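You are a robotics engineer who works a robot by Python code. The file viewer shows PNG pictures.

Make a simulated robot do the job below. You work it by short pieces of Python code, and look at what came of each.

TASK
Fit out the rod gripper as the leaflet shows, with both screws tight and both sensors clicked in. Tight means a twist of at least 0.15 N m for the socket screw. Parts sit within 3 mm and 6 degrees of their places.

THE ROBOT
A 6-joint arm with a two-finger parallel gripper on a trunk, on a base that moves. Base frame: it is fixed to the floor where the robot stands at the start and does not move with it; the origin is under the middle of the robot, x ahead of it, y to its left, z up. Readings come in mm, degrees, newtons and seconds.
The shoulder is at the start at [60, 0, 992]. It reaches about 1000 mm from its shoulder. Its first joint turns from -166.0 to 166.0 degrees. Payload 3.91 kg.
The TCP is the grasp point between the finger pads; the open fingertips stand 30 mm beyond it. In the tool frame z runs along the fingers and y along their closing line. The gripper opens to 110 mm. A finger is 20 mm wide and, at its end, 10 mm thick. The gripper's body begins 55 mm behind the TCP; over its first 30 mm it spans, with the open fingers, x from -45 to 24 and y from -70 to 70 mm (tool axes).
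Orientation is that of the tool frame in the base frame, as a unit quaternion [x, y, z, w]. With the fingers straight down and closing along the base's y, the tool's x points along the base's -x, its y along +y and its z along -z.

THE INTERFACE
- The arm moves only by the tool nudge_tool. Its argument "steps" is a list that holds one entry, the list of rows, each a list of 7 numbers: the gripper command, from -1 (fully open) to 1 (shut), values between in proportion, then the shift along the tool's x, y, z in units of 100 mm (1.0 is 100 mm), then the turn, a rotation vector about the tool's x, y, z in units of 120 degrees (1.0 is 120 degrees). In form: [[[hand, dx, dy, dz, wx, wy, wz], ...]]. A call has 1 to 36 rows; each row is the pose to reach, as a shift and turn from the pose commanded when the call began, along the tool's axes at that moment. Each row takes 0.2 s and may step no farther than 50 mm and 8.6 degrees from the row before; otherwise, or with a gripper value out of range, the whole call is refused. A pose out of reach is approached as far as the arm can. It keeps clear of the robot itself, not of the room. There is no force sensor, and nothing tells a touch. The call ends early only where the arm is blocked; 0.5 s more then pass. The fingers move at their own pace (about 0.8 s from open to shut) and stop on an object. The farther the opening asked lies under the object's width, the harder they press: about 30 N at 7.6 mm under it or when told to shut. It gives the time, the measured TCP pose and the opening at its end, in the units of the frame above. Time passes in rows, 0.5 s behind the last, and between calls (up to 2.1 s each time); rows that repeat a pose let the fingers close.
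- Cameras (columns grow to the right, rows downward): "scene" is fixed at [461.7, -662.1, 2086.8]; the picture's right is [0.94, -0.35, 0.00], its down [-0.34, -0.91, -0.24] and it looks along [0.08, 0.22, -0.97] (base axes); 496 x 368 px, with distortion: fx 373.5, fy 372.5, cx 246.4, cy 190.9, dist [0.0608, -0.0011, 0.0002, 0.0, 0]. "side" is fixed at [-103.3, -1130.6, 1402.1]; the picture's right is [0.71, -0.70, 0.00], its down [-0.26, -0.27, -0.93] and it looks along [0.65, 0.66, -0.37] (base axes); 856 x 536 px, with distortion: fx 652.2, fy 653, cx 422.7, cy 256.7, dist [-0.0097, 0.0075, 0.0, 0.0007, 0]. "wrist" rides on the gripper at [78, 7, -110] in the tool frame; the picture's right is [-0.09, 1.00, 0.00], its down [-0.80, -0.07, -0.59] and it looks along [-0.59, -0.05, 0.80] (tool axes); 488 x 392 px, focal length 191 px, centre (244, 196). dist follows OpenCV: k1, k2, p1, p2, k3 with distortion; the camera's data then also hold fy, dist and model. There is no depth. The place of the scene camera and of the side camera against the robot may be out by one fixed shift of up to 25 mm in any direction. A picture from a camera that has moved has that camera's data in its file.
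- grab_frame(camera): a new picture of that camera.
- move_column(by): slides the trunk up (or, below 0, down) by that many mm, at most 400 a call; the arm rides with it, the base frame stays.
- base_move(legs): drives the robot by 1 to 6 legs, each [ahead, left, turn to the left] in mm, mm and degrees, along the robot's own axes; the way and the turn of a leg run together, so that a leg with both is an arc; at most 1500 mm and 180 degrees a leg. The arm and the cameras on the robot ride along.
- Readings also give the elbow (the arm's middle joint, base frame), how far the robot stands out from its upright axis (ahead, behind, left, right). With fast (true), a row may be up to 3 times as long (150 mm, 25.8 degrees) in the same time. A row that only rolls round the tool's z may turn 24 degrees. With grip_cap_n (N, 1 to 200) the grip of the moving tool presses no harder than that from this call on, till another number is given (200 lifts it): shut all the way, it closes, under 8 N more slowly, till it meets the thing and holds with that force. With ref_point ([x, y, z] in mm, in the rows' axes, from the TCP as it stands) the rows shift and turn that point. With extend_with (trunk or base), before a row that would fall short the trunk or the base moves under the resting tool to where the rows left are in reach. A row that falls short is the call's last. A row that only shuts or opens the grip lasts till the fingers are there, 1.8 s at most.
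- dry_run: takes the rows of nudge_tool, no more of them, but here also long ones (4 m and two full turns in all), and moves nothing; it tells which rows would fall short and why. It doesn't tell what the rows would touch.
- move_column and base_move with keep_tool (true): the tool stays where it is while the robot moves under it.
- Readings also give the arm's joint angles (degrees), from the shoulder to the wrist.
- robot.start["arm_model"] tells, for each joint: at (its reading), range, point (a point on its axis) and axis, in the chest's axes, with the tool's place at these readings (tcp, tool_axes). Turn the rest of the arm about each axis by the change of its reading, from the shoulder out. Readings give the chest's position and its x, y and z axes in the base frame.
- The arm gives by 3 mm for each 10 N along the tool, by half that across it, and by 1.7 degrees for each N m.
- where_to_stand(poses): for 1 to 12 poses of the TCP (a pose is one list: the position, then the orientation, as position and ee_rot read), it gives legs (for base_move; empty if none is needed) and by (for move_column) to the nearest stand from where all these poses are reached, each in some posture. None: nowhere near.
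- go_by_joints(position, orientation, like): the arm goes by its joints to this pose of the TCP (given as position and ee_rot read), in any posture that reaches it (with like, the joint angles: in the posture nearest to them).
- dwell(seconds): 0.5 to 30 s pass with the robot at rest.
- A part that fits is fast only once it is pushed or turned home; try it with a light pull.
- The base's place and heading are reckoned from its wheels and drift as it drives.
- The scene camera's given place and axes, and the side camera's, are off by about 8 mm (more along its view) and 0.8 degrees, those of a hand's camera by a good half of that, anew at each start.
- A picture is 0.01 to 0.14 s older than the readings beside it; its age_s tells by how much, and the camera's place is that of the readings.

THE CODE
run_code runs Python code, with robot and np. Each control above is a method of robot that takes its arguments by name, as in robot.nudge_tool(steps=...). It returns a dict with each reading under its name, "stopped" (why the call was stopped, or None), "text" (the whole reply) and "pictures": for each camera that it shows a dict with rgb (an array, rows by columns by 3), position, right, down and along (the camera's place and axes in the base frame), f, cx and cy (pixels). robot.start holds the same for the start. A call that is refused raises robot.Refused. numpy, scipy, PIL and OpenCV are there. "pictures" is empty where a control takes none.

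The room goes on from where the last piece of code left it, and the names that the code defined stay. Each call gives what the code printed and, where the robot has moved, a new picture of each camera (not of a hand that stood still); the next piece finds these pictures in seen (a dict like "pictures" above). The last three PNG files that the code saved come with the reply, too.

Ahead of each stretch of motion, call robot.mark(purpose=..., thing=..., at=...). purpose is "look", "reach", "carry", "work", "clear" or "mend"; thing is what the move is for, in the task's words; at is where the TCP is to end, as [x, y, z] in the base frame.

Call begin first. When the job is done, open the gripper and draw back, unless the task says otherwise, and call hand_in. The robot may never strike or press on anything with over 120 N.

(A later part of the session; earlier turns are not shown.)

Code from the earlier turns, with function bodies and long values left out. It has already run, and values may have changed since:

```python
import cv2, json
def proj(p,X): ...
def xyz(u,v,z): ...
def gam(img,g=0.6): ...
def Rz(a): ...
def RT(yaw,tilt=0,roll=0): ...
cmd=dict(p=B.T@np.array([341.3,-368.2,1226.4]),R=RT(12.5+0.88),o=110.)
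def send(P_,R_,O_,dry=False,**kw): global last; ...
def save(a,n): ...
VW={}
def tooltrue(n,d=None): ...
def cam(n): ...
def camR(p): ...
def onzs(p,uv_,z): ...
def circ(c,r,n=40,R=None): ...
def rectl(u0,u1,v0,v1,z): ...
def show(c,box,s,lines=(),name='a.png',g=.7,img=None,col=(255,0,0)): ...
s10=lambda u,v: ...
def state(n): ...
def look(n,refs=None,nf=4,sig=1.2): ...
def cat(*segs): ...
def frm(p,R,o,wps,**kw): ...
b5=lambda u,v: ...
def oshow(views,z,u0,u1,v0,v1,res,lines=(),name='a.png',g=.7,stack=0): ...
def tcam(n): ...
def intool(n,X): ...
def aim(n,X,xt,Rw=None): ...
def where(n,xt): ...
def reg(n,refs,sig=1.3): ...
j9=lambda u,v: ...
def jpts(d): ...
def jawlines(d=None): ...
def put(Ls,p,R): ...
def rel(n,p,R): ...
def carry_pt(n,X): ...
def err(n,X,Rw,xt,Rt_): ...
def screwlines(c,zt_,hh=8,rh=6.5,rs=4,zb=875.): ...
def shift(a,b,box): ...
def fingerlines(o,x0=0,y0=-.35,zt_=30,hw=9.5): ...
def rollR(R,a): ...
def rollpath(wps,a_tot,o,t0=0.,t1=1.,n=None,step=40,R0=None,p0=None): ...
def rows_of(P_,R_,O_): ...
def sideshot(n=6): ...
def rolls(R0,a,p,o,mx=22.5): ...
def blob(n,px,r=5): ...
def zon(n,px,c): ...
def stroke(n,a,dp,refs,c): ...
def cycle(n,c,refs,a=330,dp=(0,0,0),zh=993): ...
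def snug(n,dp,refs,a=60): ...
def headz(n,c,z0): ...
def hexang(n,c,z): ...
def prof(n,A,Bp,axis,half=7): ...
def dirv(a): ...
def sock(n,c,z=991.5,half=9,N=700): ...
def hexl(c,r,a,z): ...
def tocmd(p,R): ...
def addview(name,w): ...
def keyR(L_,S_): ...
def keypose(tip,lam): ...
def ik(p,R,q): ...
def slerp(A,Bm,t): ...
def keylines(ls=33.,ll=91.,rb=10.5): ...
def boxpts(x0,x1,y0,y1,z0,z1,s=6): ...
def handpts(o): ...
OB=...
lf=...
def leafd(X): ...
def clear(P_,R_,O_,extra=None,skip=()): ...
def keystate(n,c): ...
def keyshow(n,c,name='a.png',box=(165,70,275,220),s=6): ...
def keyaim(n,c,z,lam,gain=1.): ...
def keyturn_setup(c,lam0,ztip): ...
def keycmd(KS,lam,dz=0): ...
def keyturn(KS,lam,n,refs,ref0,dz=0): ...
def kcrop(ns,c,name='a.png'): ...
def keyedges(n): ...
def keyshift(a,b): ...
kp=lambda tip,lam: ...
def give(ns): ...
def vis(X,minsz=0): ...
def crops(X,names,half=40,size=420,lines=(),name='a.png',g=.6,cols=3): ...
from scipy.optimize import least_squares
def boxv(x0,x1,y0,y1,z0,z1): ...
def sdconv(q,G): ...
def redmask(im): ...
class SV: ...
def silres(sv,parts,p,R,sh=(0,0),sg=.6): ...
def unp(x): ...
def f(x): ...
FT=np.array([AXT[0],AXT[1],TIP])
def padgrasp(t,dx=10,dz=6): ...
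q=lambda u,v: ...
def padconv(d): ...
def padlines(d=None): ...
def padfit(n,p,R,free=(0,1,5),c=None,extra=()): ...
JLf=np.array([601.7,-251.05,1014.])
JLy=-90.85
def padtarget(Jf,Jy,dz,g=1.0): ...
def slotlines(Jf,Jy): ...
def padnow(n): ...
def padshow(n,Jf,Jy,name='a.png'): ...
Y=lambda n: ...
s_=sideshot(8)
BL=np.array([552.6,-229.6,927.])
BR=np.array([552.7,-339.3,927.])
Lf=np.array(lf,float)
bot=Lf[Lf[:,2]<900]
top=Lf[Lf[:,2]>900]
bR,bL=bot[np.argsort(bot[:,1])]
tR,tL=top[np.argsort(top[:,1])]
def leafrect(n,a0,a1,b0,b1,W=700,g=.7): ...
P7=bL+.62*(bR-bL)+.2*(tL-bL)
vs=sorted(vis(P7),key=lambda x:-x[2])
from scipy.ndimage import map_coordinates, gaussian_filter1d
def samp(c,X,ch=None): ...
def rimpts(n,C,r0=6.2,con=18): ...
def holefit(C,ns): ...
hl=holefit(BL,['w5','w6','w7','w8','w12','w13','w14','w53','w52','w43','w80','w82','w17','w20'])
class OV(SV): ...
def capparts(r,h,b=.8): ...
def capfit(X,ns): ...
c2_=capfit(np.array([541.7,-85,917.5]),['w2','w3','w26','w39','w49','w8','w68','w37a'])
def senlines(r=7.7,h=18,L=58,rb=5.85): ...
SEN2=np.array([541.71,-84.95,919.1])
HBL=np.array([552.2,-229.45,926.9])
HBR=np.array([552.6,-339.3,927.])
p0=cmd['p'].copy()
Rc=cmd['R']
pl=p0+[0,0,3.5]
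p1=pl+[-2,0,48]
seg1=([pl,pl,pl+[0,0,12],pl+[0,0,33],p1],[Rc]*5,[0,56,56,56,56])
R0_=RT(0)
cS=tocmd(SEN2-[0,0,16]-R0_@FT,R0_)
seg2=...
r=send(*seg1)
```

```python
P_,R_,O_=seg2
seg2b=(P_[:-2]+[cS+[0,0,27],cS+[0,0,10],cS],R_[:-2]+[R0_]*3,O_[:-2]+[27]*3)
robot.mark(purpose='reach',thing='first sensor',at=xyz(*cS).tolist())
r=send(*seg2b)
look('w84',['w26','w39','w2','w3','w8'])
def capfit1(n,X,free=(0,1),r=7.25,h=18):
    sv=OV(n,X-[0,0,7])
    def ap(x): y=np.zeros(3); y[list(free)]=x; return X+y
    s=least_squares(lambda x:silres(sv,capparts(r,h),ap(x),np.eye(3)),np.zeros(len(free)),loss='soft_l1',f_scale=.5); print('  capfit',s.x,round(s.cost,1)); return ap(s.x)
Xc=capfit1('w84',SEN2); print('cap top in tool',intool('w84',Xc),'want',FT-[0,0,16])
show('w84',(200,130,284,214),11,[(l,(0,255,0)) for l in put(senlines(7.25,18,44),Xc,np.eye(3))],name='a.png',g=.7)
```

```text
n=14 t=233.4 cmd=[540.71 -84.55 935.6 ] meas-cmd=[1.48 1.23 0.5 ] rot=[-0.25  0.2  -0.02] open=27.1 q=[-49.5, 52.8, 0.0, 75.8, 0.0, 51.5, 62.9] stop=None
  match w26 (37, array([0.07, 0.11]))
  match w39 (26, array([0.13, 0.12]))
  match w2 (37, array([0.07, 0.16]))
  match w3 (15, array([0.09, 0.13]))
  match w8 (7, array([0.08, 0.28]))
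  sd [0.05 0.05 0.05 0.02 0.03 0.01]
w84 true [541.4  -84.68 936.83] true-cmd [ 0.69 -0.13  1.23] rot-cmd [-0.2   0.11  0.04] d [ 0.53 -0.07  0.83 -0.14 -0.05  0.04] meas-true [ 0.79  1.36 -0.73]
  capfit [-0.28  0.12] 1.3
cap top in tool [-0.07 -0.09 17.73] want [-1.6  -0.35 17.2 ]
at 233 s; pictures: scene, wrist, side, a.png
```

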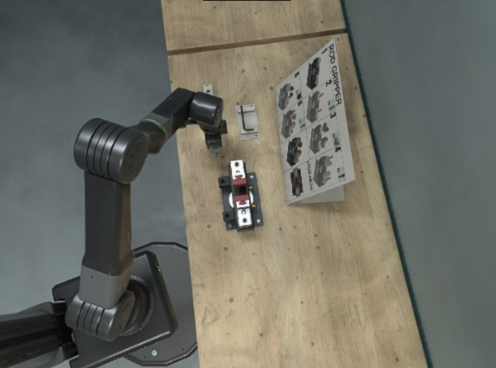

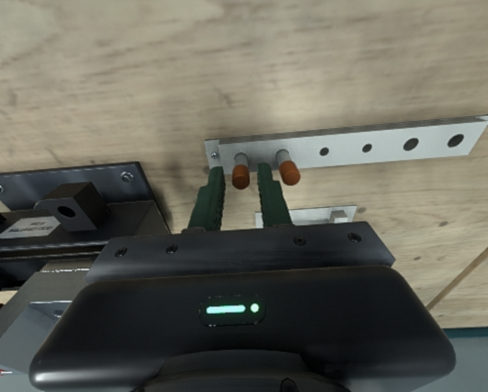

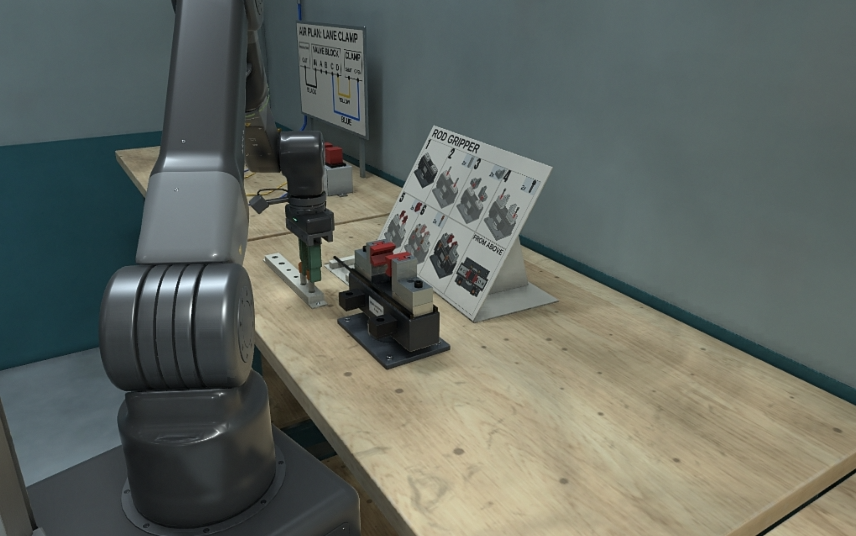

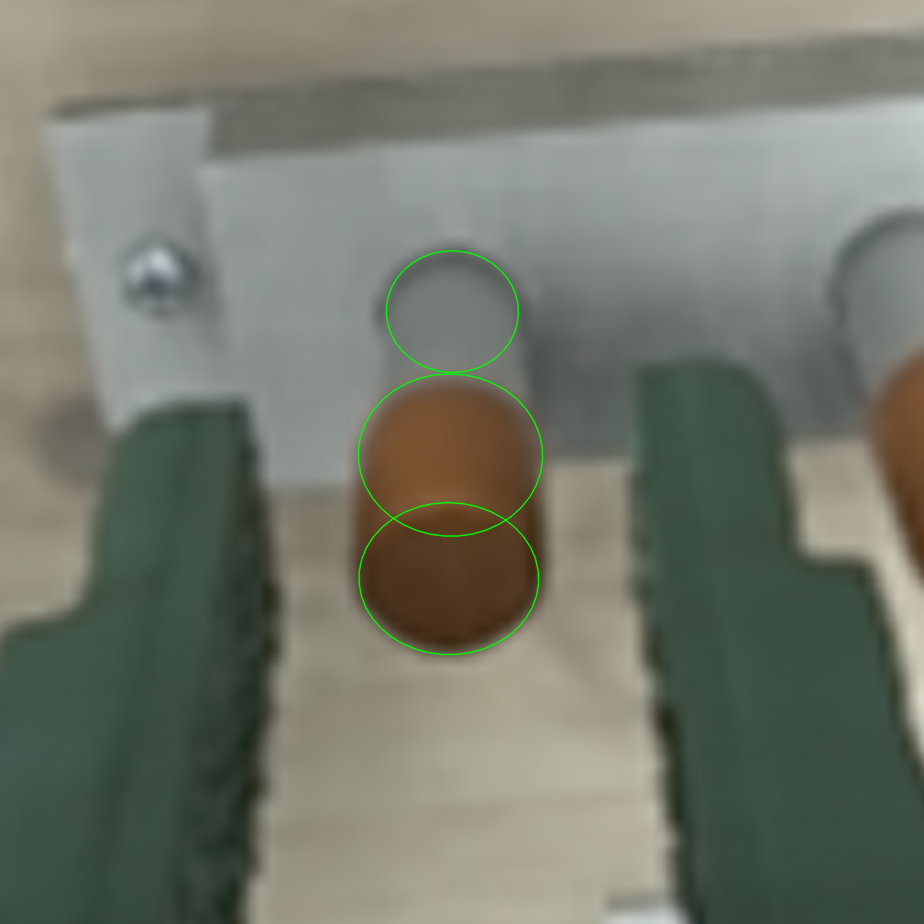

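```python
pc,Rc=aim('w84',Xc,np.array([-1.2,-.35,17.4]),R0_); print(pc-cmd['p'])
r=send([pc,pc],[Rc]*2,[20,0])
look('w85',['w84','w26','w39','w2'])
Xc2=capfit1('w85',Xc); CT=intool('w85',Xc2); print('cap top in tool',CT)
show('w85',(200,130,284,214),11,[(l,(0,255,0)) for l in put(senlines(7.25,18,44),Xc2,np.eye(3))],name='a.png',g=.7)
```

```text
[-1.16  0.2  -0.33]
n=2 t=234.1 cmd=[539.55 -84.35 935.27] meas-cmd=[0.56 1.18 1.63] rot=[ 0.02  0.25 -0.09] open=13.5 q=[-49.6, 52.7, 0.0, 76.1, 0.2, 51.0, 62.9] stop=None
  match w84 (53, array([0.02, 0.05]))
  match w26 (36, array([0.06, 0.15]))
  match w39 (28, array([0.11, 0.15]))
  match w2 (37, array([0.07, 0.15]))
  sd [0.03 0.03 0.02 0.01 0.02 0.  ]
w85 true [540.33 -84.58 936.87] true-cmd [ 0.78 -0.22  1.6 ] rot-cmd [0.01 0.18 0.05] d [ 0.72  0.55 -0.08 -0.04 -0.02 -0.02] meas-true [-0.23  1.4   0.03]
  capfit [-0.47 -0.56] 3.6
cap top in tool [-0.66 -0.89 17.76]
at 234 s; pictures: scene, wrist, side, a.png
```

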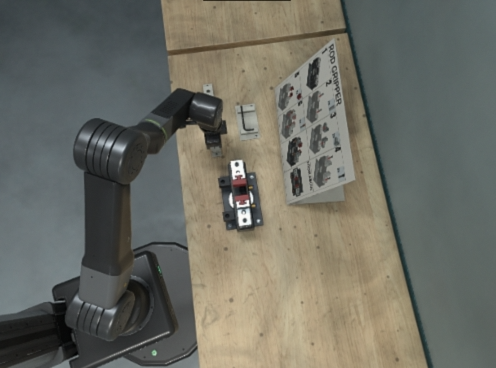

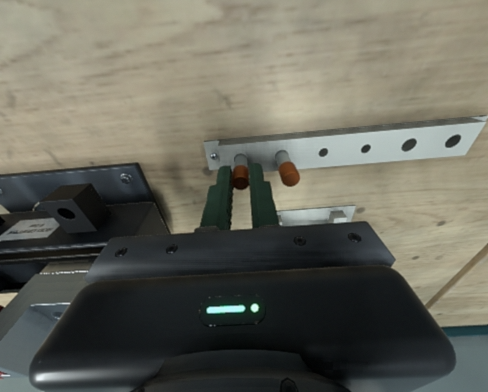

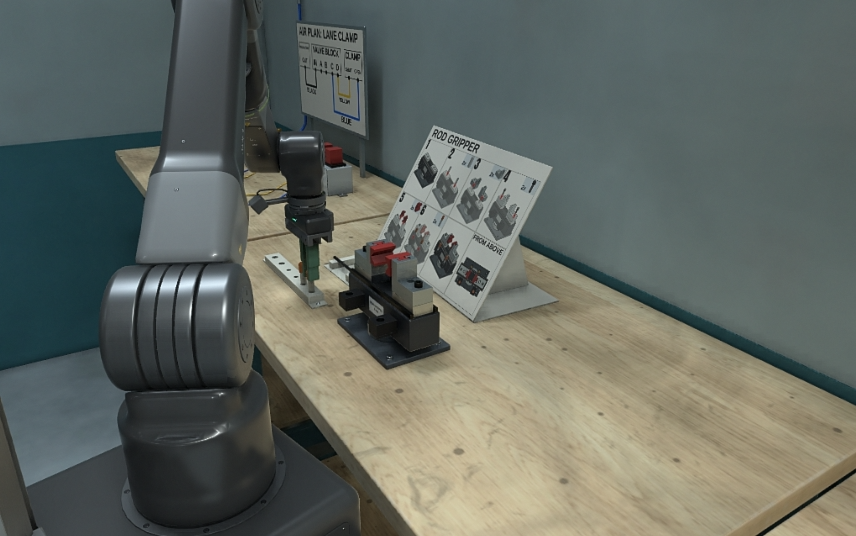

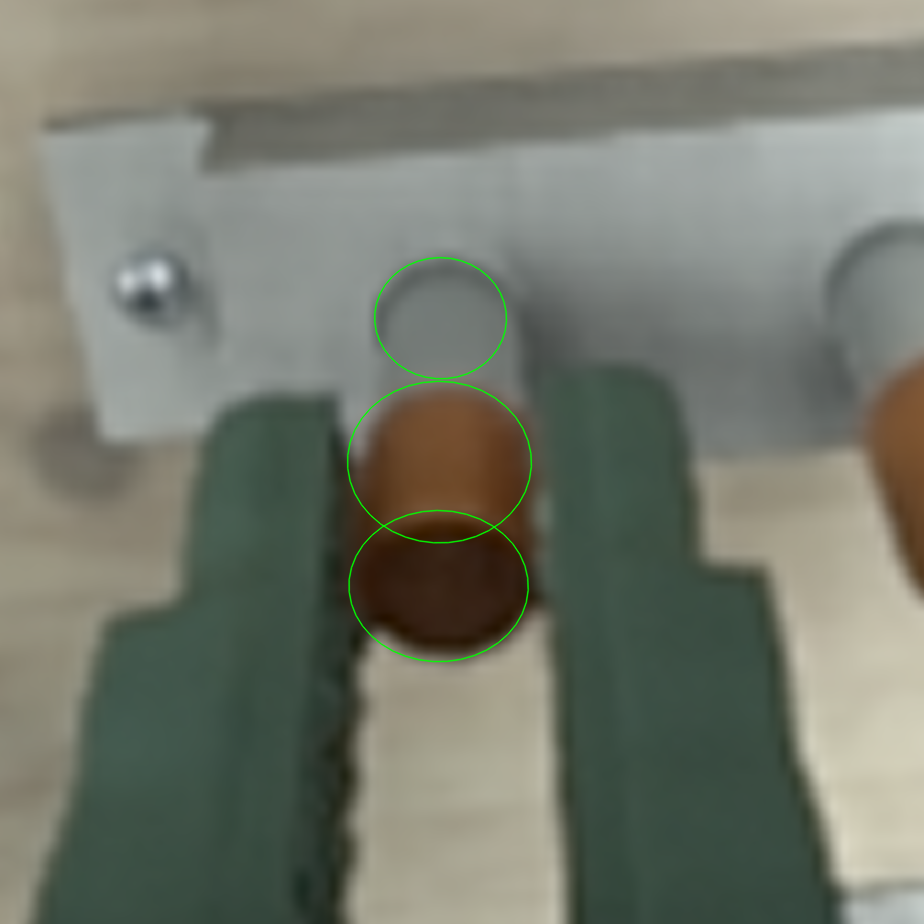

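```python
CT=np.array([-.7,-.45,17.76]); TIPS=CT+[0,0,60]
ph=tocmd(HBR+[0,0,5]-R0_@TIPS,R0_); p0=cmd['p'].copy()
s1_=([p0+[0,0,6],p0+[0,0,20]],[cmd['R']]*2,[0,0])
s2_=frm(p0+[0,0,20],cmd['R'],0,[(p0+[0,-6,52],R0_,0),(np.array([543,-160,1024.]),R0_,0),(np.array([547,-250,1030.]),R0_,0),(ph+[-1,16,17],R0_,0),(ph+[0,0,8],R0_,0),(ph,R0_,0)],step=38)
seg=cat(s1_,s2_)
held=np.vstack([circ(CT+[0,0,z],6,12) for z in range(15,62,5)])
print([(np.round(p).tolist(),c) for p,c in zip(seg[0],clear(seg[0],seg[1],[14]*40,extra=held,skip=[('tips','s2'),('fing','s2'),('held','s2')]))])
robot.mark(purpose='carry',thing='first sensor',at=xyz(*(ph-[0,0,22])).tolist())
r=send(*seg)
look('w86',['w12','w13','w14','w8','w5'])
s86=sideshot(10)
def senshow(n,C,s_,L=60,name='a.png'):
    p,R=tooltrue(n); Ls=[(l,(0,255,0)) for l in put([circ(CT,6.5),circ(CT+[0,0,18],7.25),circ(CT+[0,0,L],5.85)],p,R)]+[(circ(C,6.25),(255,255,0))]
    q=proj(s_,C+[0,0,22])[0]
    a=show(n,(216,122,266,198),12,Ls,name=None,g=.6); a0=show(n,(216,122,266,198),12,name=None,g=.6)
    save(np.hstack([a,a0]),name)
    box=(int(q[0])-20,int(q[1])-32,int(q[0])+20,int(q[1])+28)
    save(np.hstack([show(s_,box,15,Ls,name=None,g=.6),show(s_,box,15,name=None,g=.6)]),'b.png'); print('side box',box)
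senshow('w86',HBR,s86)
```

```text
[([540.0, -84.0, 941.0], (0.0, 'held', 'rack')), ([540.0, -84.0, 955.0], (3.2, 'held', 'rack')), ([540.0, -87.0, 976.0], (23.8, 'held', 'rack')), ([540.0, -102.0, 1001.0], (42.6, 'held', 's1')), ([542.0, -136.0, 1018.0], (44.1, 'tips', 'jawL')), ([543.0, -170.0, 1025.0], (24.1, 'held', 'body')), ([545.0, -204.0, 1028.0], (22.2, 'held', 'body')), ([546.0, -239.0, 1030.0], (20.7, 'held', 'body')), ([548.0, -274.0, 1030.0], (18.8, 'held', 'body')), ([551.0, -309.0, 1028.0], (16.5, 'held', 'body')), ([552.0, -336.0, 1021.0], (14.8, 'held', 'body')), ([552.0, -339.0, 1009.0], (5.0, 'held', 'brR'))]
n=12 t=237.0 cmd=[ 552.5  -338.8  1009.06] meas-cmd=[-0.26 -1.03  0.84] rot=[-0.23 -0.02 -0.02] open=13.4 q=[-30.0, 29.3, 0.0, 106.1, -0.2, 44.7, 43.5] stop=None
  match w12 (85, array([0.03, 0.07]))
  match w13 (79, array([0.03, 0.05]))
  match w14 (75, array([0.03, 0.06]))
  match w8 (31, array([0.06, 0.12]))
  match w5 (47, array([0.06, 0.08]))
  sd [0.02 0.02 0.02 0.   0.01 0.  ]
w86 true [ 551.85 -339.76 1009.44] true-cmd [-0.65 -0.96  0.38] rot-cmd [-0.22  0.14  0.05] d [ 1.15  2.29 -0.42  0.07  0.   -0.  ] meas-true [ 0.39 -0.07  0.46]
side box (359, 274, 399, 334)
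at 237 s; pictures: scene, wrist, side, a.png, b.png
```

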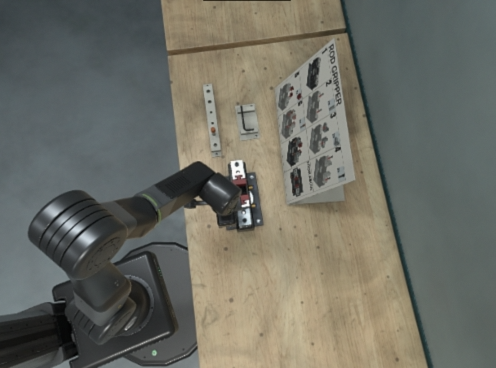

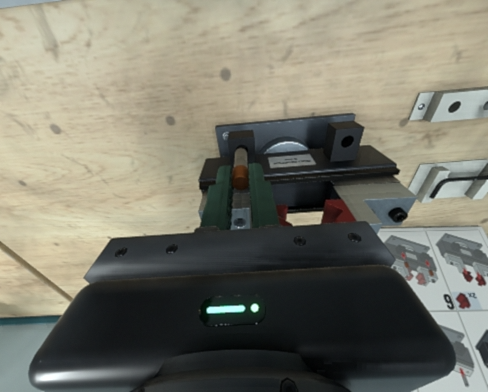

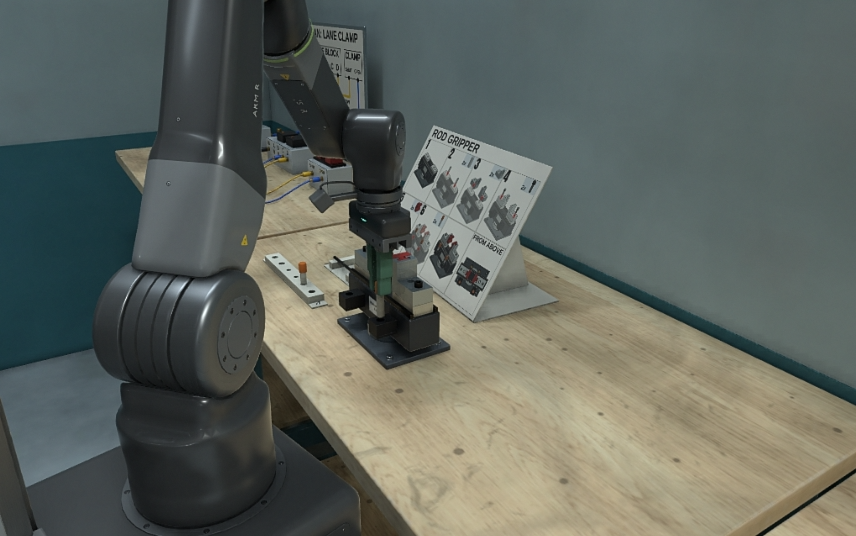

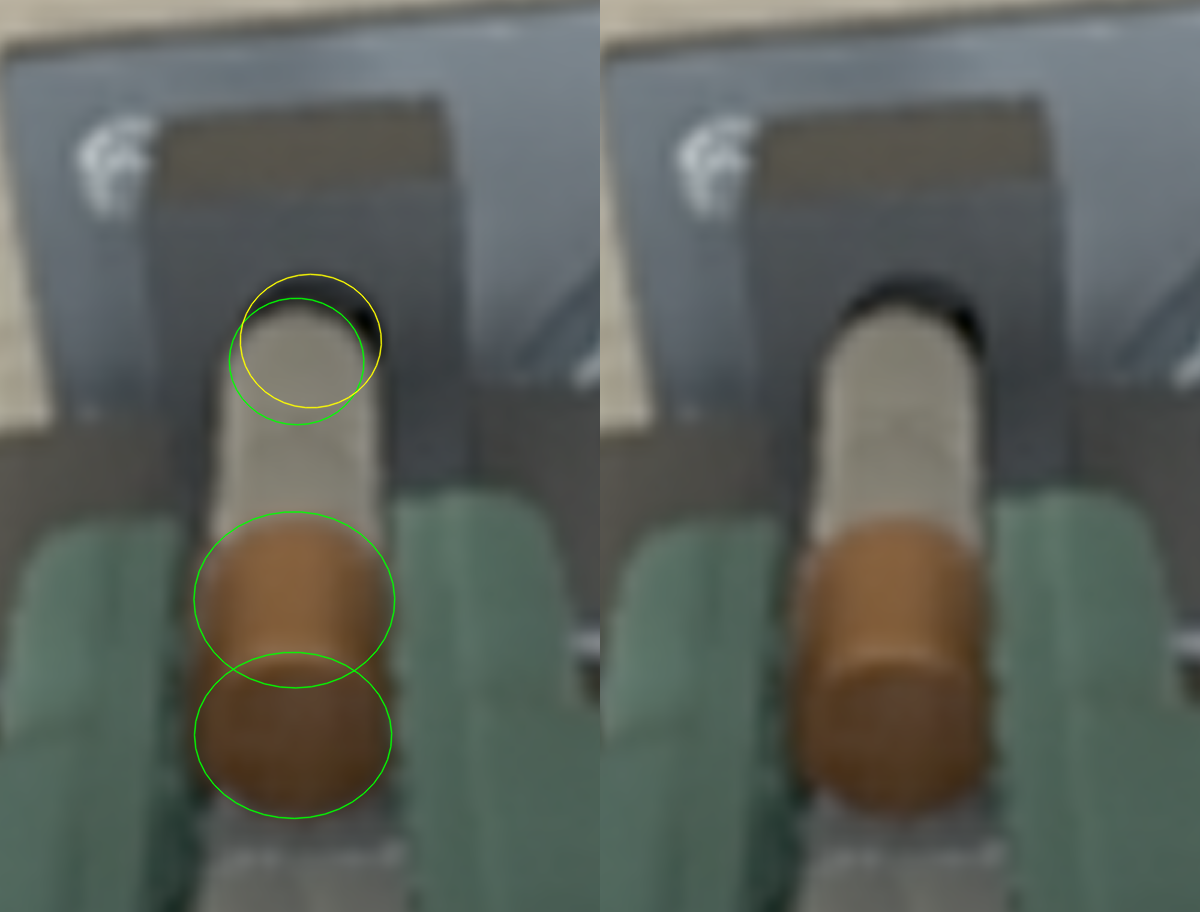

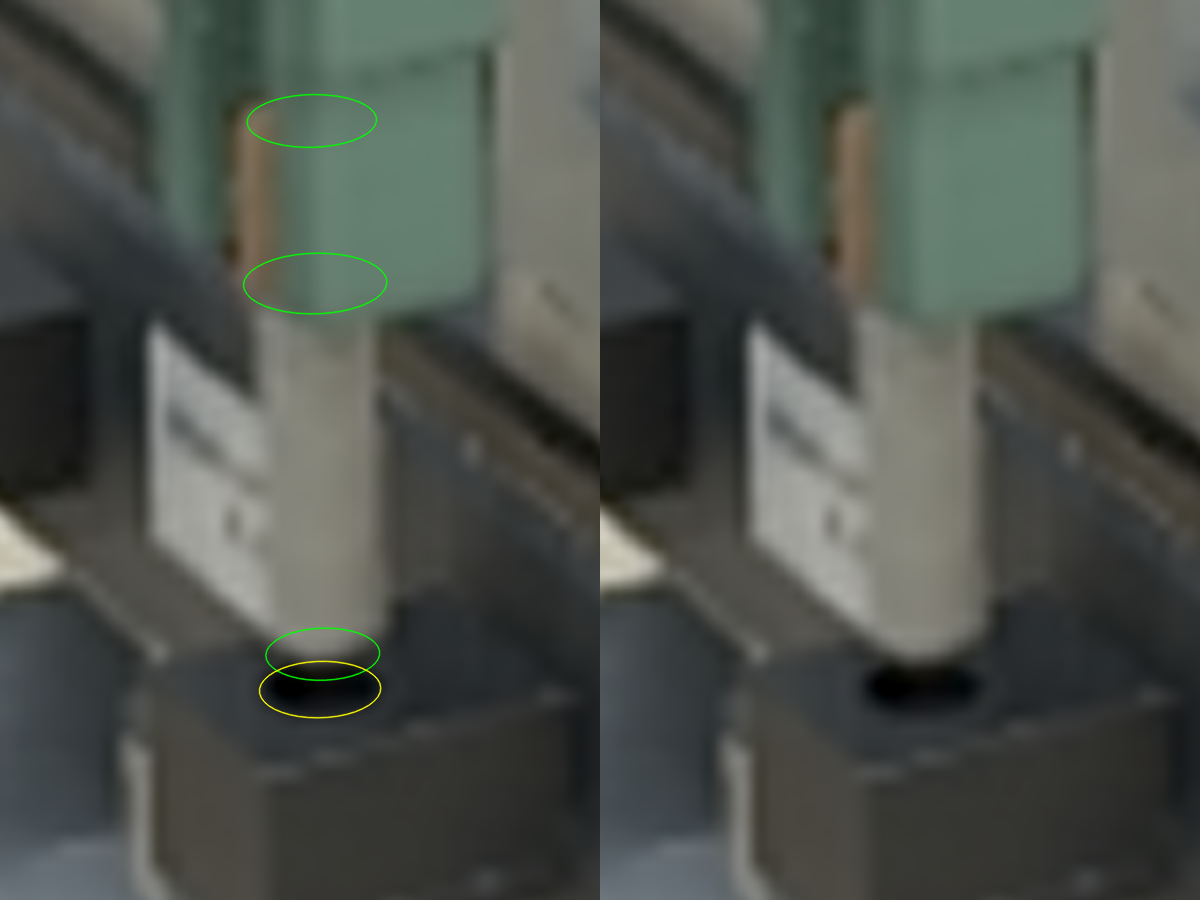

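```python
TIPS=CT+[0,.12,59.7]
print('tip - hole',where('w86',TIPS)-HBR)
pc,Rc=aim('w86',HBR+[0,0,0],TIPS,R0_); print(pc-cmd['p'])
r=send([pc+[0,0,k] for k in (3,1,-1.5,-4)],[Rc]*4,[0]*4)
look('w87',['w86','w12','w13','w14'])
print('tip - hole',where('w87',TIPS)-HBR)
s87=sideshot(8); senshow('w87',HBR,s87,57.5)
```

```text
tip - hole [-0.23 -1.08  4.98]
[ 0.05  0.79 -4.98]
n=4 t=238.1 cmd=[ 552.55 -338.01 1000.08] meas-cmd=[0.39 0.59 1.32] rot=[-0.02  0.39  0.15] open=13.4 q=[-29.8, 30.3, 0.0, 106.3, 0.3, 43.3, 43.0] stop=None
  match w86 (124, array([0.02, 0.03]))
  match w12 (81, array([0.03, 0.07]))
  match w13 (74, array([0.03, 0.05]))
  match w14 (71, array([0.03, 0.05]))
  sd [0.01 0.01 0.01 0.   0.   0.  ]
w87 true [ 552.75 -339.   1002.03] true-cmd [ 0.21 -0.98  1.95] rot-cmd [0.01 0.26 0.12] d [ 0.87  1.32  0.8  -0.06 -0.13 -0.03] meas-true [ 0.18  1.57 -0.63]
tip - hole [ 0.69  0.29 -2.44]
side box (359, 274, 399, 334)
at 238 s; pictures: scene, wrist, side, a.png, b.png
```

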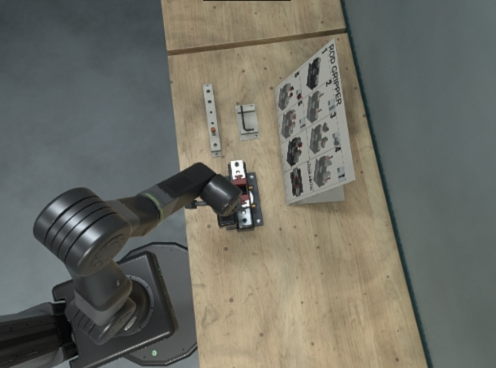

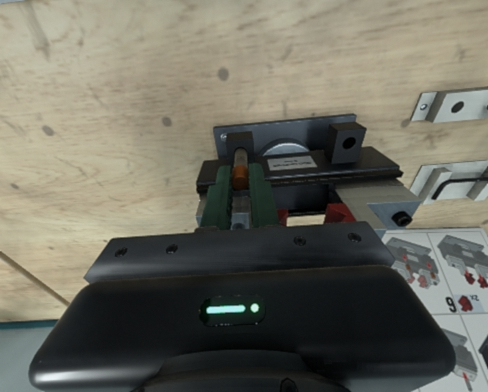

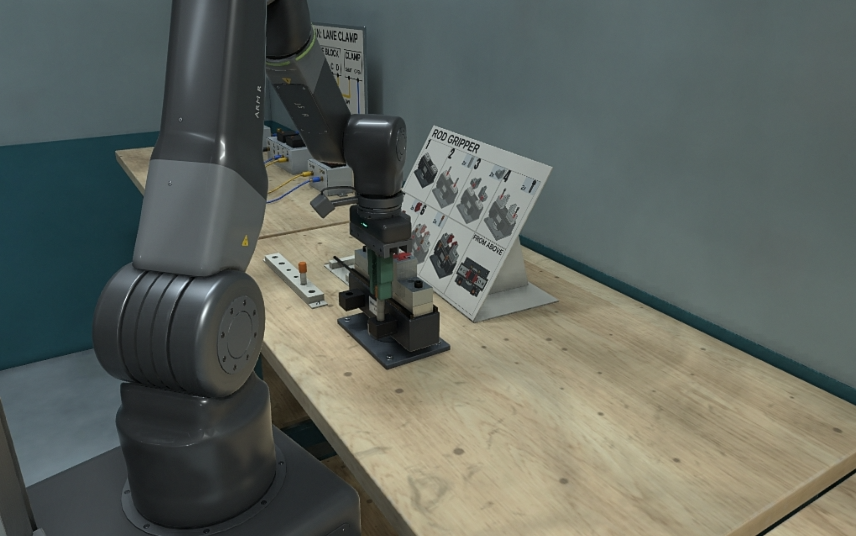

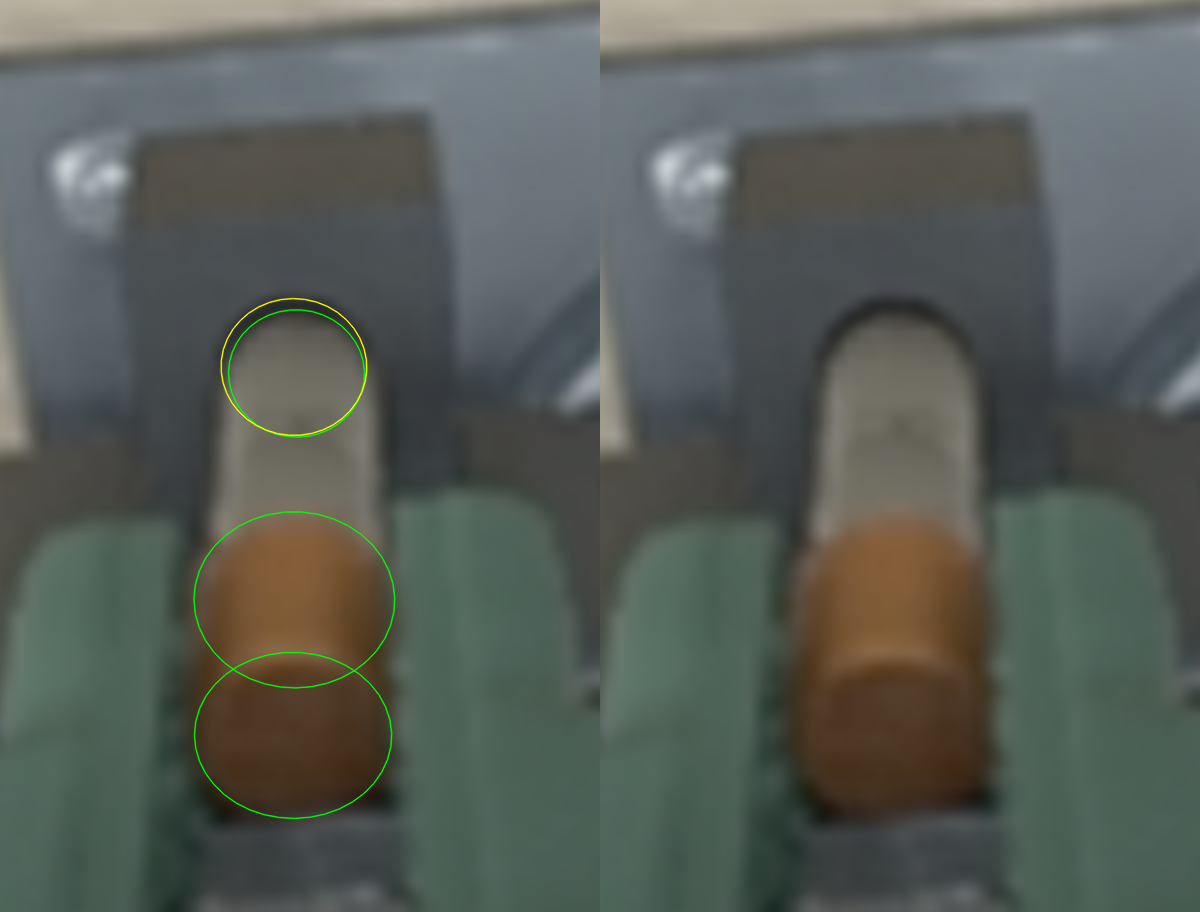

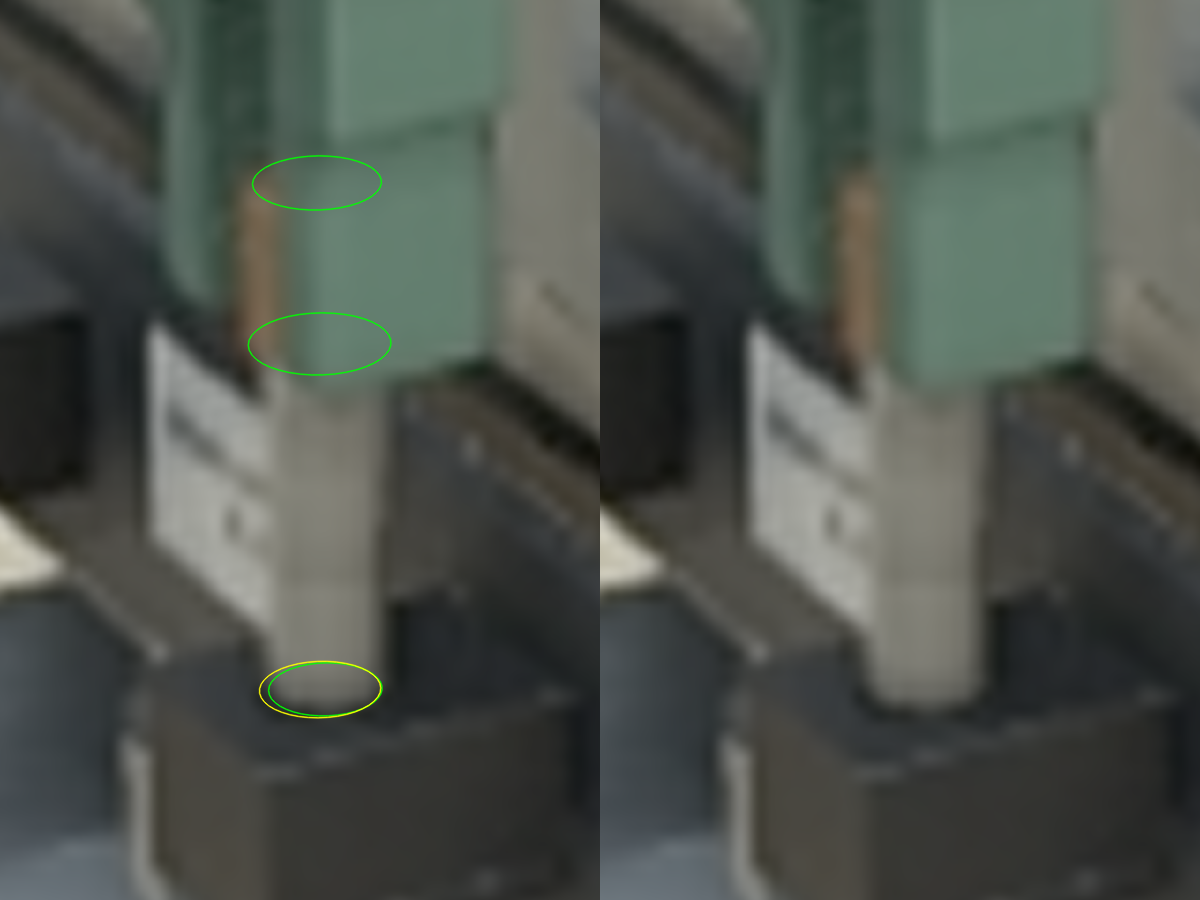

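```python
p0=cmd['p']+[-.6,-.2,0]; Rc=cmd['R']
r=send([p0-[0,0,k] for k in (.5,3,6,9,11)],[Rc]*5,[0]*5)
look('w88',['w87','w12','w13','w14'])
print('tip - hole',where('w88',TIPS)-HBR)
def capslip(n,ref='w86',box=(232,170,250,192)):
    x0,y0,x1,y1=box; A=VW[ref]['rgb']; Bq=VW[n]['rgb']
    f=lambda I:(I[...,0]-I[...,2])/(I.sum(-1)+20)
    a=f(A); b=f(Bq); pr=lambda z:z[158:196,237:244].mean(1)
    print('   cap profile',n,np.round(pr(b)*100).astype(int))
capslip('w86'); capslip('w88')
s88=sideshot(8); senshow('w88',HBR,s88,57.5)
```

```text
n=5 t=239.4 cmd=[ 551.95 -338.21  989.08] meas-cmd=[ 2.35 -0.24  1.42] rot=[-0.13  0.38  0.04] open=13.5 q=[-30.0, 31.7, 0.0, 106.8, 0.2, 41.4, 43.2] stop=None
  match w87 (114, array([0.02, 0.04]))
  match w12 (76, array([0.03, 0.05]))
  match w13 (69, array([0.03, 0.06]))
  match w14 (66, array([0.04, 0.05]))
  sd [0.02 0.01 0.01 0.   0.01 0.  ]
w88 true [ 552.2  -338.73  991.17] true-cmd [ 0.26 -0.52  2.09] rot-cmd [-0.06  0.24  0.09] d [0.29 1.69 0.98 0.06 0.03 0.03] meas-true [ 2.09  0.28 -0.67]
tip - hole [  0.17   0.45 -13.29]
   cap profile w86 [ 7  6  6  6  6  7 10 18 28 33 34 34 34 34 34 35 35 33 29 34 34 30 29 29 30 30 31 33 33 31 28 17  6  1 -1 -1  0  1]
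   cap profile w88 [ 6  6  6  6  7  9 16 23 32 37 38 37 37 37 37 37 37 34 30 35 36 30 28 28 30 31 31 32 33 31 29 26 25 10  1 -1 -1 -1]
side box (359, 274, 399, 334)
at 239 s; pictures: scene, wrist, side, a.png, b.png
```

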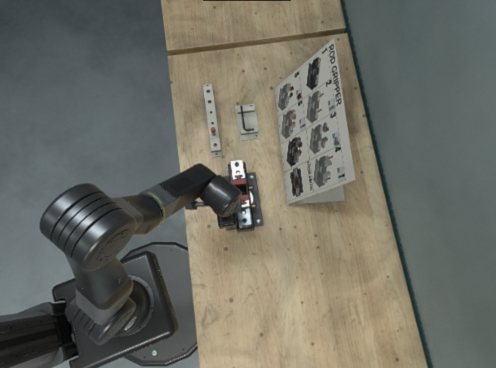

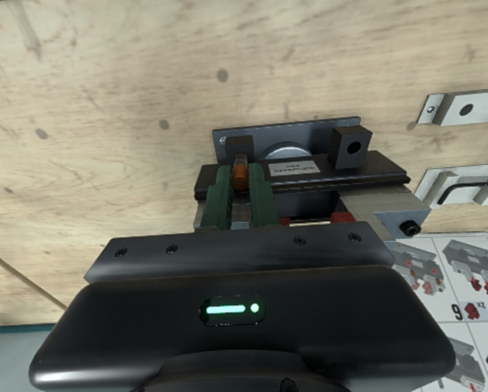

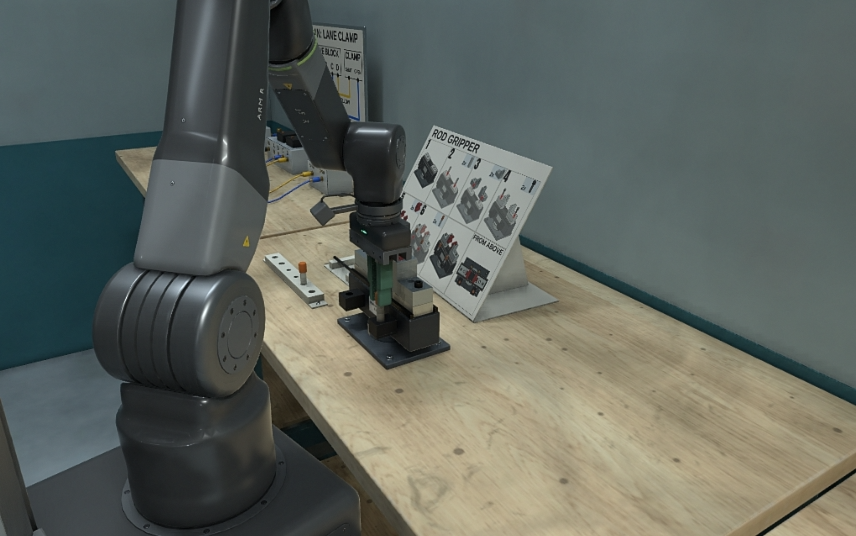

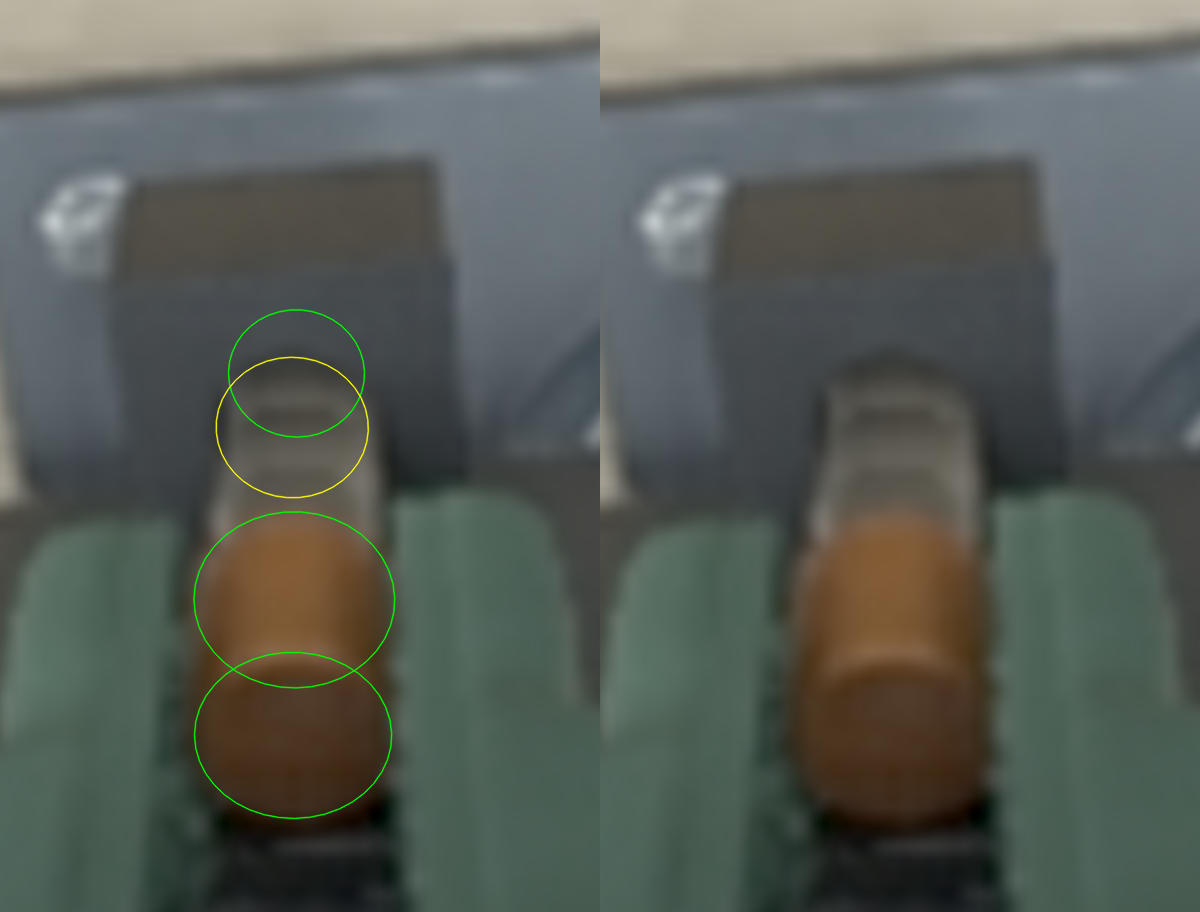

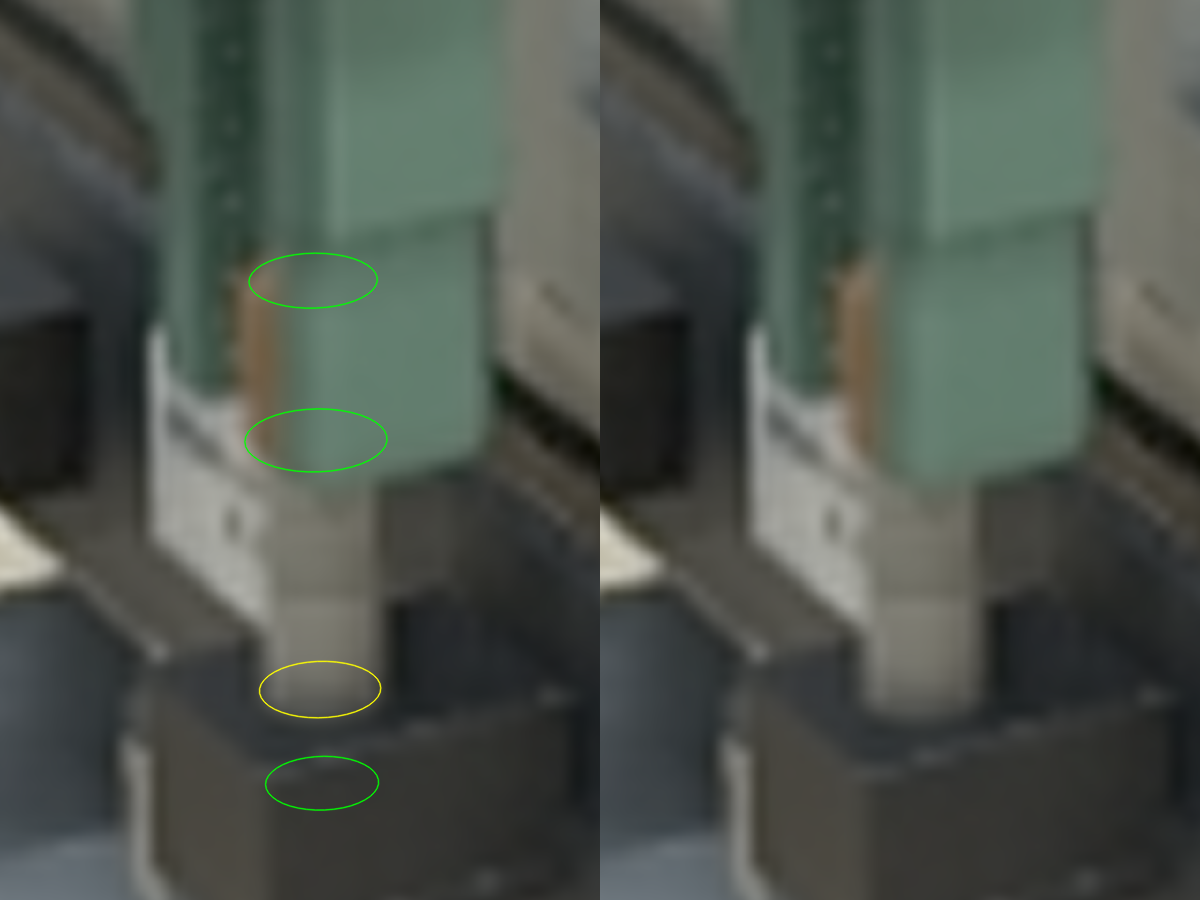

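```python
p0=cmd['p']+[-.1,-.2,0]; Rc=cmd['R']
robot.mark(purpose='work',thing='first sensor',at=xyz(*(p0-[0,0,4])).tolist())
r=send([p0-[0,0,k] for k in (2,4.5,7,9)],[Rc]*4,[0]*4)
look('w89',['w88','w87','w13','w14'])
print('tip - hole',where('w89',TIPS)-HBR)
capslip('w88'); capslip('w89')
s89=sideshot(8); senshow('w89',HBR,s89,57.5)
```

```text
n=4 t=240.6 cmd=[ 551.85 -338.41  980.08] meas-cmd=[1.46 0.25 2.12] rot=[-0.12  0.26  0.04] open=13.5 q=[-29.9, 32.7, 0.0, 107.2, 0.2, 40.0, 43.2] stop=None
  match w88 (106, array([0.01, 0.03]))
  match w87 (106, array([0.02, 0.03]))
  match w13 (66, array([0.03, 0.05]))
  match w14 (62, array([0.03, 0.06]))
  sd [0.01 0.01 0.01 0.   0.01 0.  ]
w89 true [ 551.81 -339.16  983.02] true-cmd [-0.04 -0.74  2.95] rot-cmd [-0.09  0.22  0.11] d [-0.05  0.9   0.23  0.01  0.09 -0.08] meas-true [ 1.5   1.   -0.82]
tip - hole [ -0.2   -0.01 -21.44]
   cap profile w88 [ 6  6  6  6  7  9 16 23 32 37 38 37 37 37 37 37 37 34 30 35 36 30 28 28 30 31 31 32 33 31 29 26 25 10  1 -1 -1 -1]
   cap profile w89 [ 2  3  4  4  5  8 15 24 32 37 38 38 37 37 37 37 37 34 30 35 37 30 28 29 30 31 32 33 34 32 29 19  3 -3 -5 -7 -2  0]
side box (359, 274, 399, 334)
at 241 s; pictures: scene, wrist, side, a.png, b.png
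```

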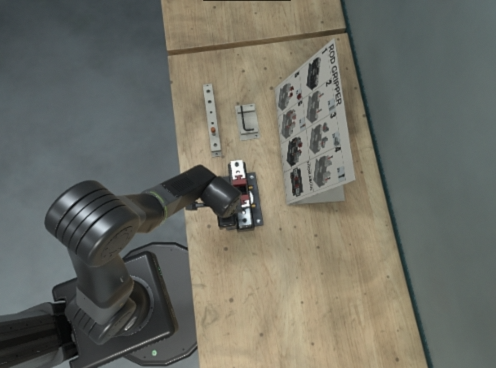

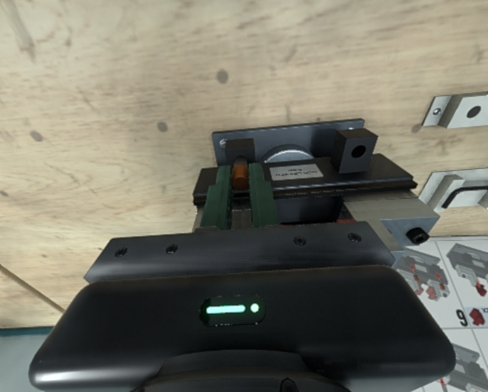

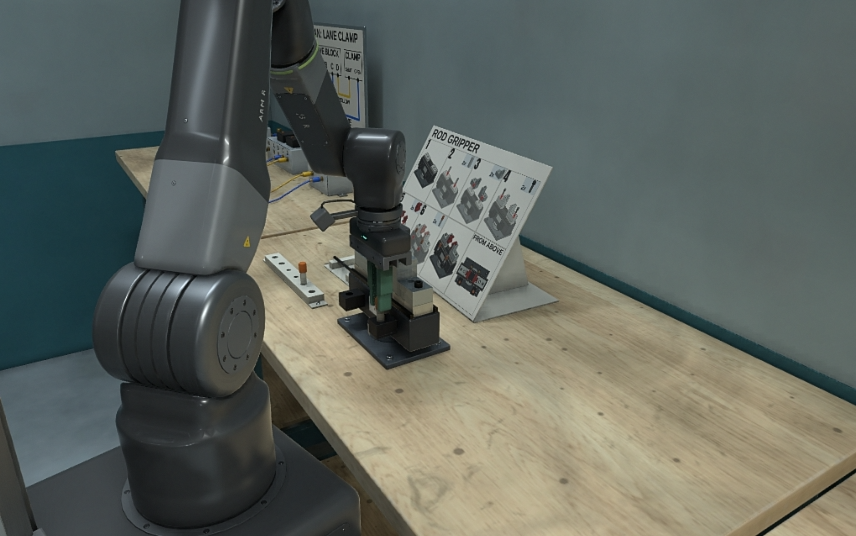

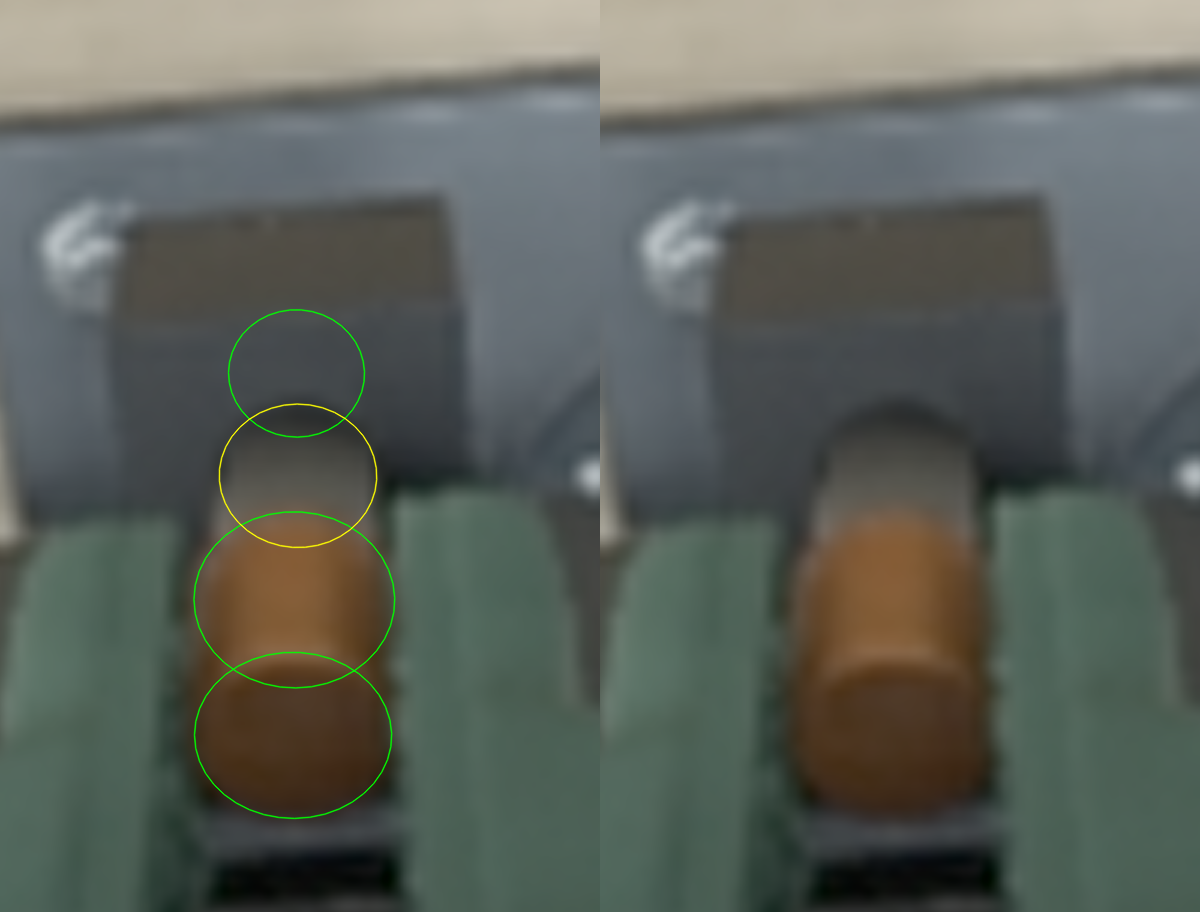

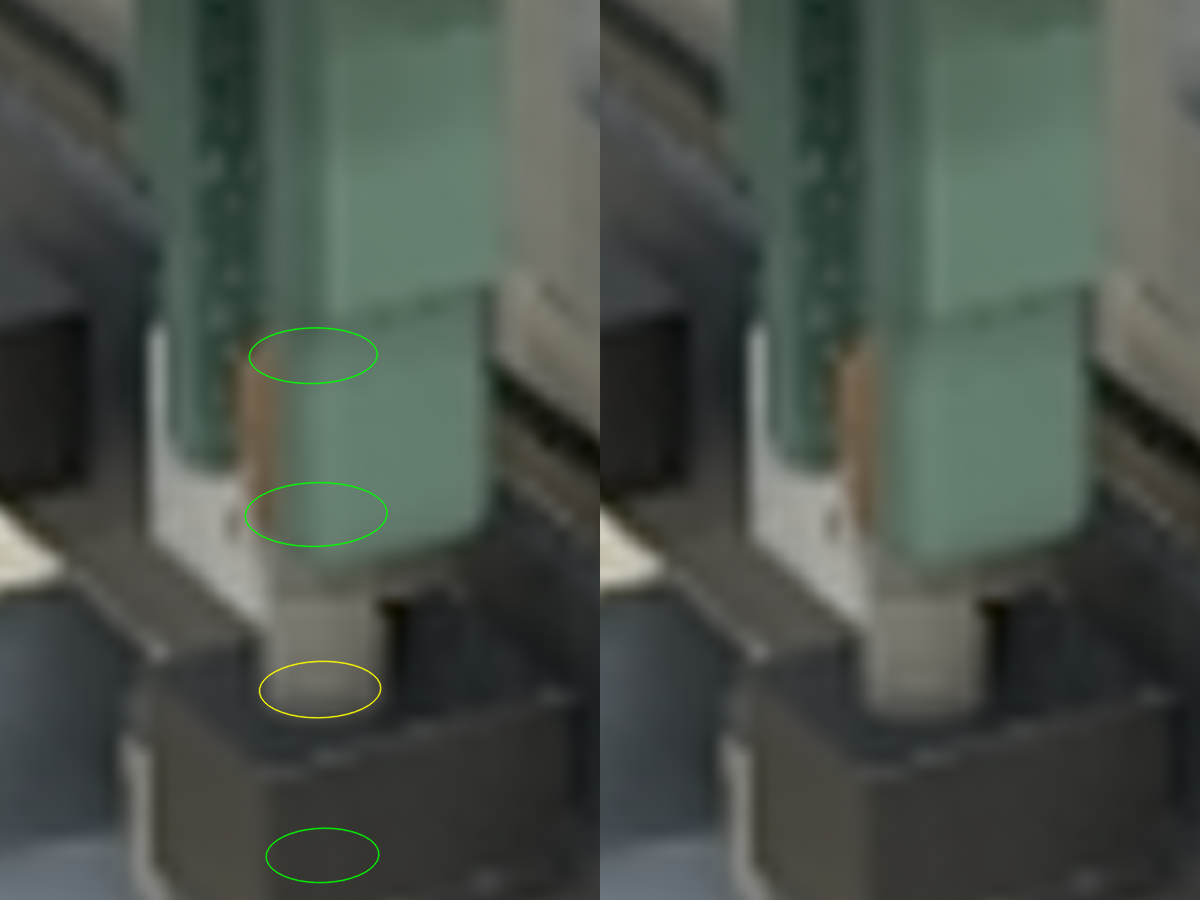

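```python
ims=[leafrect(n,.585,.685,0.12,.28,W=600,g=.6) for n in ('w20','w17')]
save(np.hstack(ims),'a.png'); print(ims[0].shape, .1*np.linalg.norm(bR-bL)/600)
show(s89,(330,280,420,360),12,name='b.png',g=.5,lines=[(np.array([[539.2,-353,z],[539.2,-325.5,z]]),(255,255,0)) for z in (927,907,902)])
crops(HBL-[0,0,12],['w87','w89','w84','w48','w49','w43'],half=32,name='c.png',g=.5)
```

```text
(698, 600, 3) 0.06896767822346797
at 241 s; pictures: a.png, b.png, c.png
```

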